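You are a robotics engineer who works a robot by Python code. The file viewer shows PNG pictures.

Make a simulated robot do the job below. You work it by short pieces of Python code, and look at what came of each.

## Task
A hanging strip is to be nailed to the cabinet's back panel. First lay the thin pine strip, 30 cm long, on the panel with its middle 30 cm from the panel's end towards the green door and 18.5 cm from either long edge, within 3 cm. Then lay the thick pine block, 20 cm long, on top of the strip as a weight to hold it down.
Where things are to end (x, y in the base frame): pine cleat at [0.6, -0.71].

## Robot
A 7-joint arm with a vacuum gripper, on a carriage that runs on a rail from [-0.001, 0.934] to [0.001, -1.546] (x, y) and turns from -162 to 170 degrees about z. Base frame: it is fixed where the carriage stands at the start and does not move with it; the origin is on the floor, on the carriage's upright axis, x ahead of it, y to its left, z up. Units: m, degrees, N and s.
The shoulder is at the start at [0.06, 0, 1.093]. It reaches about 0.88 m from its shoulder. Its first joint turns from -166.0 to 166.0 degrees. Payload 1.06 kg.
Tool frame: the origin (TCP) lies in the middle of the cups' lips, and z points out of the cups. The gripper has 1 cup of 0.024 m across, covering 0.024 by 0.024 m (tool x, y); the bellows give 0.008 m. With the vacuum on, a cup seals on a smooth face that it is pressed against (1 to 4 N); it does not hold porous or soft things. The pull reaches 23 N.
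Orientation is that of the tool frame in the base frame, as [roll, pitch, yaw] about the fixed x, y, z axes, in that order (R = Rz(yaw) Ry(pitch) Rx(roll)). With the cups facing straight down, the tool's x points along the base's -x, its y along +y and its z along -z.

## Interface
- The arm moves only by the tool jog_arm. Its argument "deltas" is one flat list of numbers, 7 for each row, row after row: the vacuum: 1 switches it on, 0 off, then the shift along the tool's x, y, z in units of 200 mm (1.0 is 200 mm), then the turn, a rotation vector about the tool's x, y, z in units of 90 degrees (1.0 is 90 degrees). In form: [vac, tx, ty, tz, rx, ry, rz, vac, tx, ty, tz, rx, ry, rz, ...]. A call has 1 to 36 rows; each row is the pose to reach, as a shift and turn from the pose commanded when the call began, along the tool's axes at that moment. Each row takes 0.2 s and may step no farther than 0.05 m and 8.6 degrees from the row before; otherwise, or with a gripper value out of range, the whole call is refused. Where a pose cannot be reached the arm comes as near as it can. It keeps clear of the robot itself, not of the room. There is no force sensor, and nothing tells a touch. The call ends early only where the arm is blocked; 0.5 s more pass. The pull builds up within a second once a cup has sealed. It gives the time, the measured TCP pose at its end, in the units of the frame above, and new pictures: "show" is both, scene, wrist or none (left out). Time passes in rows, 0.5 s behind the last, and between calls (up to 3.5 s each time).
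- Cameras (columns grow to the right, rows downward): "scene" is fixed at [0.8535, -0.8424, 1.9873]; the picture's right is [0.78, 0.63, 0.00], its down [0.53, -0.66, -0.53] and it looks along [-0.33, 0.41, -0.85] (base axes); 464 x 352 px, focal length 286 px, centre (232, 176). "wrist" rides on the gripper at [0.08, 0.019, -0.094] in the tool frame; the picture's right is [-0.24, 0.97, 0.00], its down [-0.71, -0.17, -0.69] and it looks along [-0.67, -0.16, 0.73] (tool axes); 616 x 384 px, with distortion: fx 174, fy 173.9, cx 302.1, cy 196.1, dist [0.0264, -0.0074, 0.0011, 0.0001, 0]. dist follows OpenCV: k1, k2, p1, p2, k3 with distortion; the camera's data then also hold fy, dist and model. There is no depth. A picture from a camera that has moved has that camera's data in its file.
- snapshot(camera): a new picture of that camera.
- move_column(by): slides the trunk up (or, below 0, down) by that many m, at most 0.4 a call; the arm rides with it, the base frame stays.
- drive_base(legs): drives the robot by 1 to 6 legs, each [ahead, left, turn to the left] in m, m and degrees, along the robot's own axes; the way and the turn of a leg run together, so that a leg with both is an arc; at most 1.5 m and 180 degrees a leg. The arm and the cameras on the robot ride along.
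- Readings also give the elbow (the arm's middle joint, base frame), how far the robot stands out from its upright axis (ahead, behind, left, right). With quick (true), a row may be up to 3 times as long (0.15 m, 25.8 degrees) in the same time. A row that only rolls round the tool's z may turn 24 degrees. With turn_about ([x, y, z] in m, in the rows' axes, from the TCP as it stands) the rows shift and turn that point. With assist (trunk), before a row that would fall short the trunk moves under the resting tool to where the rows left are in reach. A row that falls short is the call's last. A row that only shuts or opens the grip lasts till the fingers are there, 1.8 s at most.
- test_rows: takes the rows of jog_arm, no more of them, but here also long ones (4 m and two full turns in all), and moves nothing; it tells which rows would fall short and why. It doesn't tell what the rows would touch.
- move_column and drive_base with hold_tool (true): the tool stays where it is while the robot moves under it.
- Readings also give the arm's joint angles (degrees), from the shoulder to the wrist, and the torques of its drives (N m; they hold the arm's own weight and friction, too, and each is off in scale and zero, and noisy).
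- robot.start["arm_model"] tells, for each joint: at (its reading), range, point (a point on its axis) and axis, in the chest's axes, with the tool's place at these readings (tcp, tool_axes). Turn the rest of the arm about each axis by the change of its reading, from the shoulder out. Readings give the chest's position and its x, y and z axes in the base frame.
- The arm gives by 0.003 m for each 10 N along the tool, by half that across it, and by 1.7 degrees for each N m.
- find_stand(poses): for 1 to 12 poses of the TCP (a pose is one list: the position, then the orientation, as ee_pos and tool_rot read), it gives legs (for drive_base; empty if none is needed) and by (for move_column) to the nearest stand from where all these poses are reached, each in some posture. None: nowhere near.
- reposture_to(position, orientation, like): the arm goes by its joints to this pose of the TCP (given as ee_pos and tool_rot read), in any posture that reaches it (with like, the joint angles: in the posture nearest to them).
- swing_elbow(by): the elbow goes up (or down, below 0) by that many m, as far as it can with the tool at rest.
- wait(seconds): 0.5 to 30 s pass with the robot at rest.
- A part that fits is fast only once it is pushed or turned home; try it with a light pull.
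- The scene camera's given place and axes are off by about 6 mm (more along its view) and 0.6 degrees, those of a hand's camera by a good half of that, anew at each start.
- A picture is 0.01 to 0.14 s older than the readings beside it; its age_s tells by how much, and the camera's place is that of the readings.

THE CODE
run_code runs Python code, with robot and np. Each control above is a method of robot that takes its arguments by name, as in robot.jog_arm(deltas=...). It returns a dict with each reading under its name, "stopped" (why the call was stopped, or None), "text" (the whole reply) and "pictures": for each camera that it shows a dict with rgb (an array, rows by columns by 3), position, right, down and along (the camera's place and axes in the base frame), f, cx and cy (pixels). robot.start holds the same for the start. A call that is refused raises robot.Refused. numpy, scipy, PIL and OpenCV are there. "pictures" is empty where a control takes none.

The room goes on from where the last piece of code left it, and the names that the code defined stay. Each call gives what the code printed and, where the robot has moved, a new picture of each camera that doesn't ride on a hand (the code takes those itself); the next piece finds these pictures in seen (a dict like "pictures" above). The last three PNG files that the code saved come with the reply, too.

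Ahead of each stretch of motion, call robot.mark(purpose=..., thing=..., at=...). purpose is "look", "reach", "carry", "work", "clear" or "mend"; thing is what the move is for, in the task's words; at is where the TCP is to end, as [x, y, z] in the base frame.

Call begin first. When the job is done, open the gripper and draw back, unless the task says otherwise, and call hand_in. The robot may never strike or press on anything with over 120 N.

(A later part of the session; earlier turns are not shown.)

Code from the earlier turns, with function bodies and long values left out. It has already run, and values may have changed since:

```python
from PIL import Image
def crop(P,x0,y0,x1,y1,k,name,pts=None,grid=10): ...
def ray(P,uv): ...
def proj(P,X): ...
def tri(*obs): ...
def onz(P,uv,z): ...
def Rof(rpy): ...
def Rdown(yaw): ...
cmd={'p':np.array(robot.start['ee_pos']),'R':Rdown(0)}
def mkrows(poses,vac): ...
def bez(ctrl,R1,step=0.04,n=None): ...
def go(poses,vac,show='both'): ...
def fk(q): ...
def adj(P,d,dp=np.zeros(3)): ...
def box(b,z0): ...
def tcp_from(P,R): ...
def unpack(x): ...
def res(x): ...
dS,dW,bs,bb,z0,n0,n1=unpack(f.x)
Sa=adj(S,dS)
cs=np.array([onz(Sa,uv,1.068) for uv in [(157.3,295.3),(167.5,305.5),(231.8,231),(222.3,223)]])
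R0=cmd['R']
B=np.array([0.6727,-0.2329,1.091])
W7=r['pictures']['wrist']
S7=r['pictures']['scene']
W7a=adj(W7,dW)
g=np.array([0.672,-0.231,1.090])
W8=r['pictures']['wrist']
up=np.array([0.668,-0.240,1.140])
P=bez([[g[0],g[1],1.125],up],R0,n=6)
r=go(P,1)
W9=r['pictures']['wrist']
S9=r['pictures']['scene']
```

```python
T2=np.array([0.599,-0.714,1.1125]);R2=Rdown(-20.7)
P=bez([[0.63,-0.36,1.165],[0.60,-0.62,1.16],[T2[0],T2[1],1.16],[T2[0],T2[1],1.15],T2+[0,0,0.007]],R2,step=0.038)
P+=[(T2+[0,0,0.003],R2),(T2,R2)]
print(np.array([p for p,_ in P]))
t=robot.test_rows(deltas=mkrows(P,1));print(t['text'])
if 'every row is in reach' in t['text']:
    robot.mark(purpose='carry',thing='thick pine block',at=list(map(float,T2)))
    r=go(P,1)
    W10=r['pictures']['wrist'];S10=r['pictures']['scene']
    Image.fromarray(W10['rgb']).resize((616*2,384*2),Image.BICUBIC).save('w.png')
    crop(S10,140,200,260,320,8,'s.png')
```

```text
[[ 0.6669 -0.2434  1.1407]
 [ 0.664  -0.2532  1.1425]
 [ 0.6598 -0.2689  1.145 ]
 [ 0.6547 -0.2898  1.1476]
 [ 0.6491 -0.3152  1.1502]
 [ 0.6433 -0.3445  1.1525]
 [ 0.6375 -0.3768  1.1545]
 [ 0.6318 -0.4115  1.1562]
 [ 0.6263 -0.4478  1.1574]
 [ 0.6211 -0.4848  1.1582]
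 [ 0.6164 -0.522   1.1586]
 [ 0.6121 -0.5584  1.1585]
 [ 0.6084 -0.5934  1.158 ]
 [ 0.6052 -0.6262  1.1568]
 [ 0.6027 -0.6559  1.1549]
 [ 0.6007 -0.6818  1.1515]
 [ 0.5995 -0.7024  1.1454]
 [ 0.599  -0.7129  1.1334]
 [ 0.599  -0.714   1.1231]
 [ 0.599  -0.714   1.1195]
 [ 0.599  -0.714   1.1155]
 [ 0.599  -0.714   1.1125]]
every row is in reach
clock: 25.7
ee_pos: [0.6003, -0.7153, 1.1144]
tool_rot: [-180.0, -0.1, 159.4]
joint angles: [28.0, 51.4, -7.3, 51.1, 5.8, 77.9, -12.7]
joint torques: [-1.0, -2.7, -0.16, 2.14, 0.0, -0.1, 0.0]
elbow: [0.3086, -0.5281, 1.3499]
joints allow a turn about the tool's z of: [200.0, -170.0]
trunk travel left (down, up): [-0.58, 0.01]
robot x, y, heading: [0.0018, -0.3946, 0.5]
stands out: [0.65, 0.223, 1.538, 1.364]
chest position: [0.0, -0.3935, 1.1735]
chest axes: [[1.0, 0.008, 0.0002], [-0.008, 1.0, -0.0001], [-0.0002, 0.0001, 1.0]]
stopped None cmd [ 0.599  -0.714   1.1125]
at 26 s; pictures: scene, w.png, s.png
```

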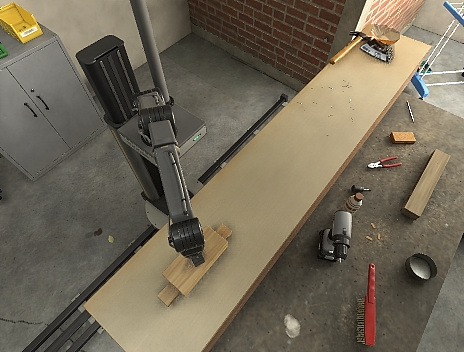

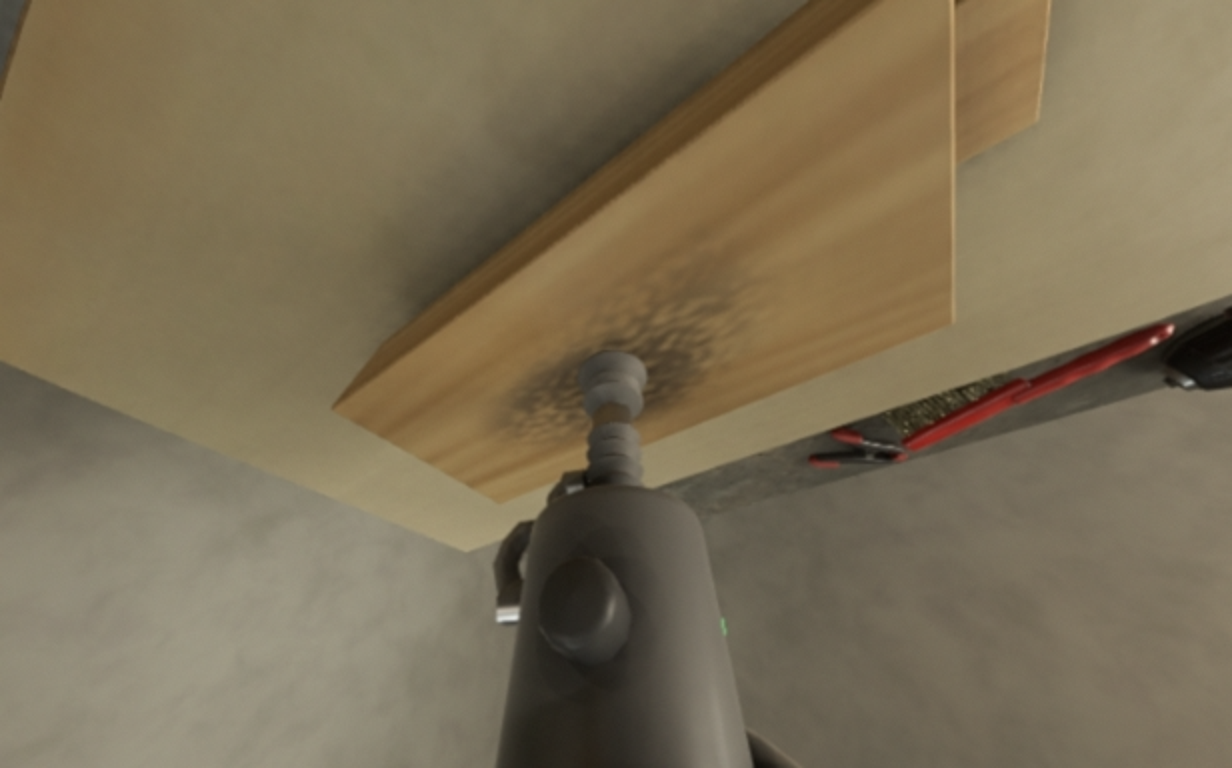

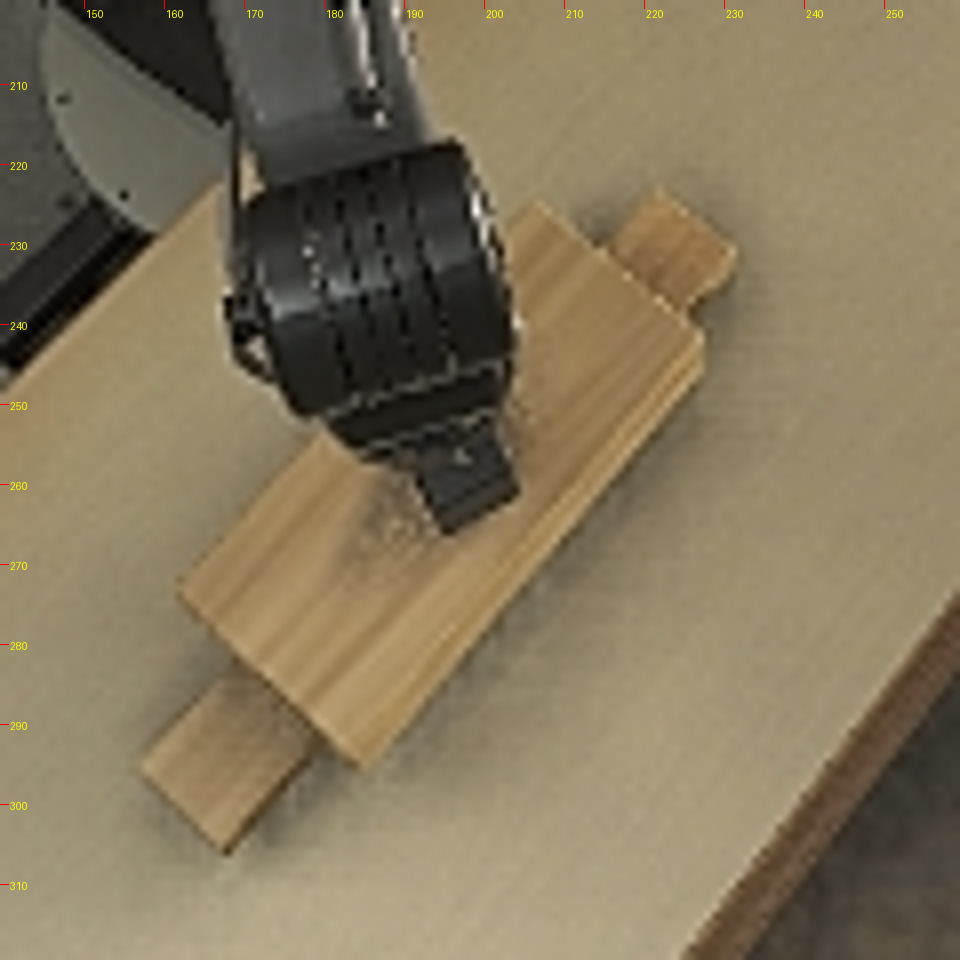

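```python
cb=np.array([onz(Sa,uv,1.113) for uv in [(161.5,273.5),(184.5,295.5),(227.3,241.5),(206.5,224.5)]]);print(cb,cb.mean(0),cs.mean(0))
if np.linalg.norm((cb.mean(0)-cs.mean(0))[:2])<0.008:
    p0=cmd['p'].copy()
    end=np.array([0.47,-0.56,1.27])
    P=[(p0,R2)]*3+bez([p0+[0,0,0.09],p0+[-0.03,0.03,0.12],end],R2,step=0.045)
    t=robot.test_rows(deltas=mkrows(P,0));print(t['text'])
    if 'every row is in reach' in t['text']:
        robot.mark(purpose='clear',thing='thick pine block',at=list(map(float,end)))
        r=go(P,0)
        W11=r['pictures']['wrist'];S11=r['pictures']['scene']
        Image.fromarray(W11['rgb']).resize((616*2,384*2),Image.BICUBIC).save('w.png')
        crop(S11,140,200,260,320,8,'s.png')
        Image.fromarray(S11['rgb']).resize((464*3,352*3),Image.BICUBIC).save('s2.png')
```

```text
[[ 0.5598 -0.8152  1.113 ]
 [ 0.6552 -0.8159  1.113 ]
 [ 0.6482 -0.6167  1.113 ]
 [ 0.5595 -0.6157  1.113 ]] [ 0.6057 -0.7159  1.113 ] [ 0.6041 -0.7162  1.068 ]
every row is in reach
clock: 29.2
ee_pos: [0.4692, -0.5613, 1.2711]
tool_rot: [-180.0, 0.0, 159.4]
joint angles: [17.1, 10.0, -6.5, 90.1, 1.1, 80.0, -2.6]
joint torques: [-1.13, -10.94, -0.23, -5.97, 0.08, 0.07, -0.01]
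elbow: [0.1473, -0.4261, 1.4922]
joints allow a turn about the tool's z of: [180.0, -170.0]
trunk travel left (down, up): [-0.58, 0.01]
robot x, y, heading: [0.0018, -0.3946, 0.5]
stands out: [0.518, 0.223, 1.538, 1.364]
chest position: [0.0001, -0.3936, 1.1733]
chest axes: [[1.0, 0.008, 0.0001], [-0.008, 1.0, 0.0], [-0.0001, 0.0, 1.0]]
stopped None cmd [ 0.47 -0.56  1.27]
at 29 s; pictures: scene, w.png, s.png, s2.png
```

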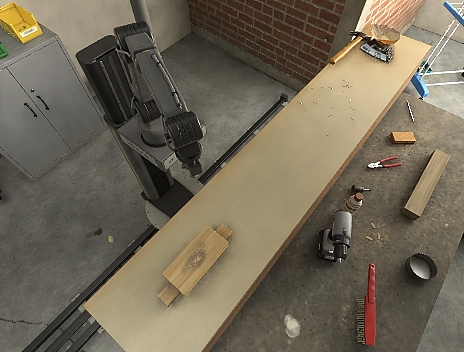

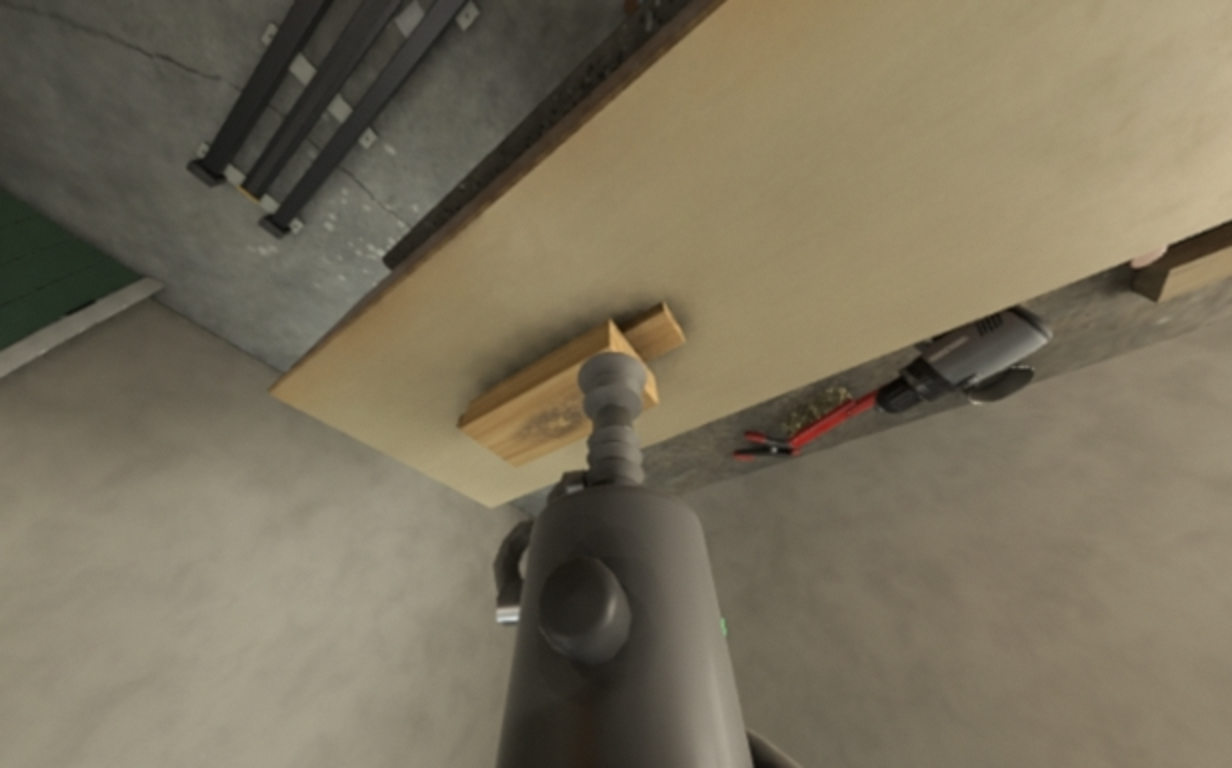

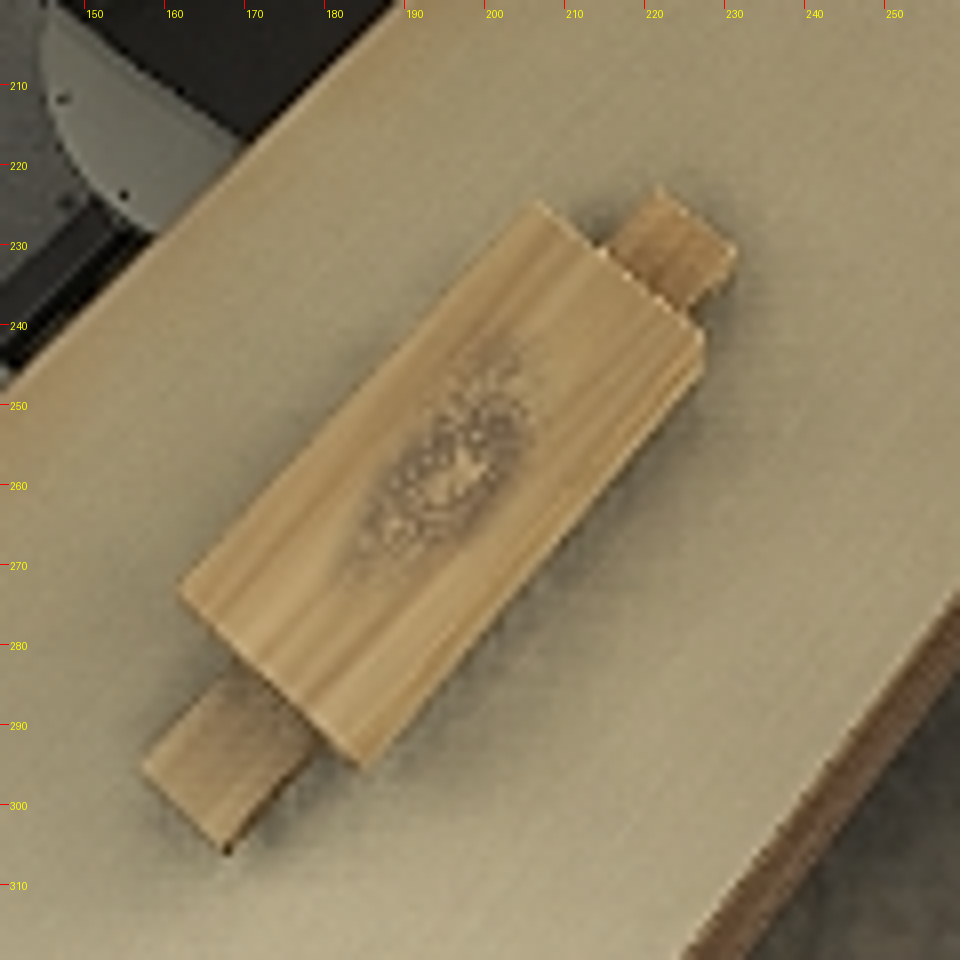

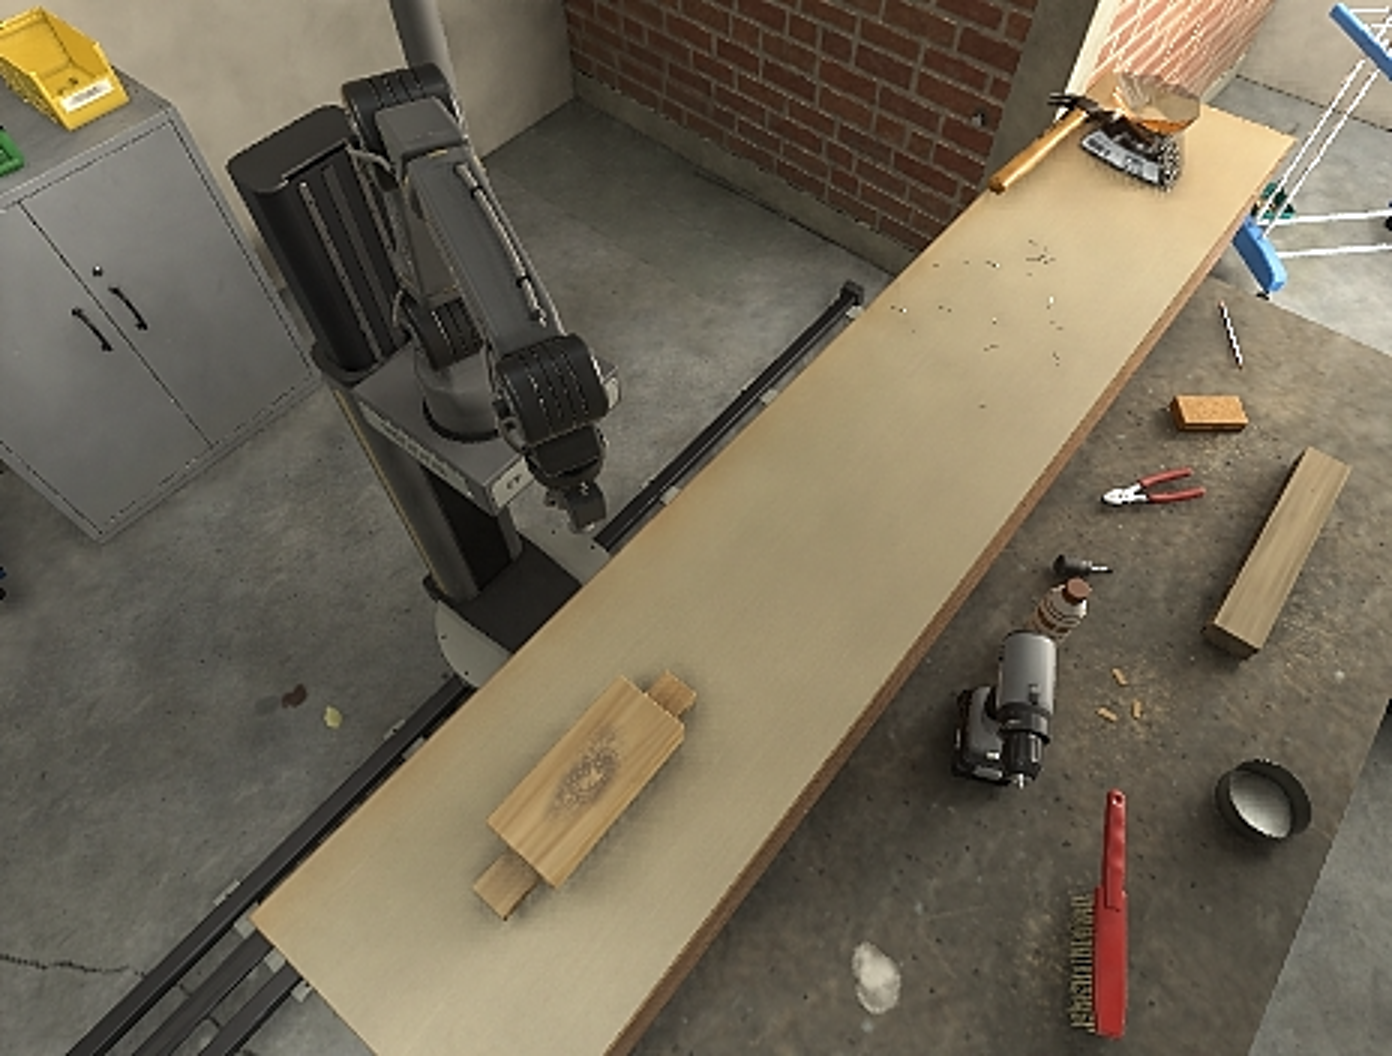

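Request:
hand_in()

```text
Handed in.
```

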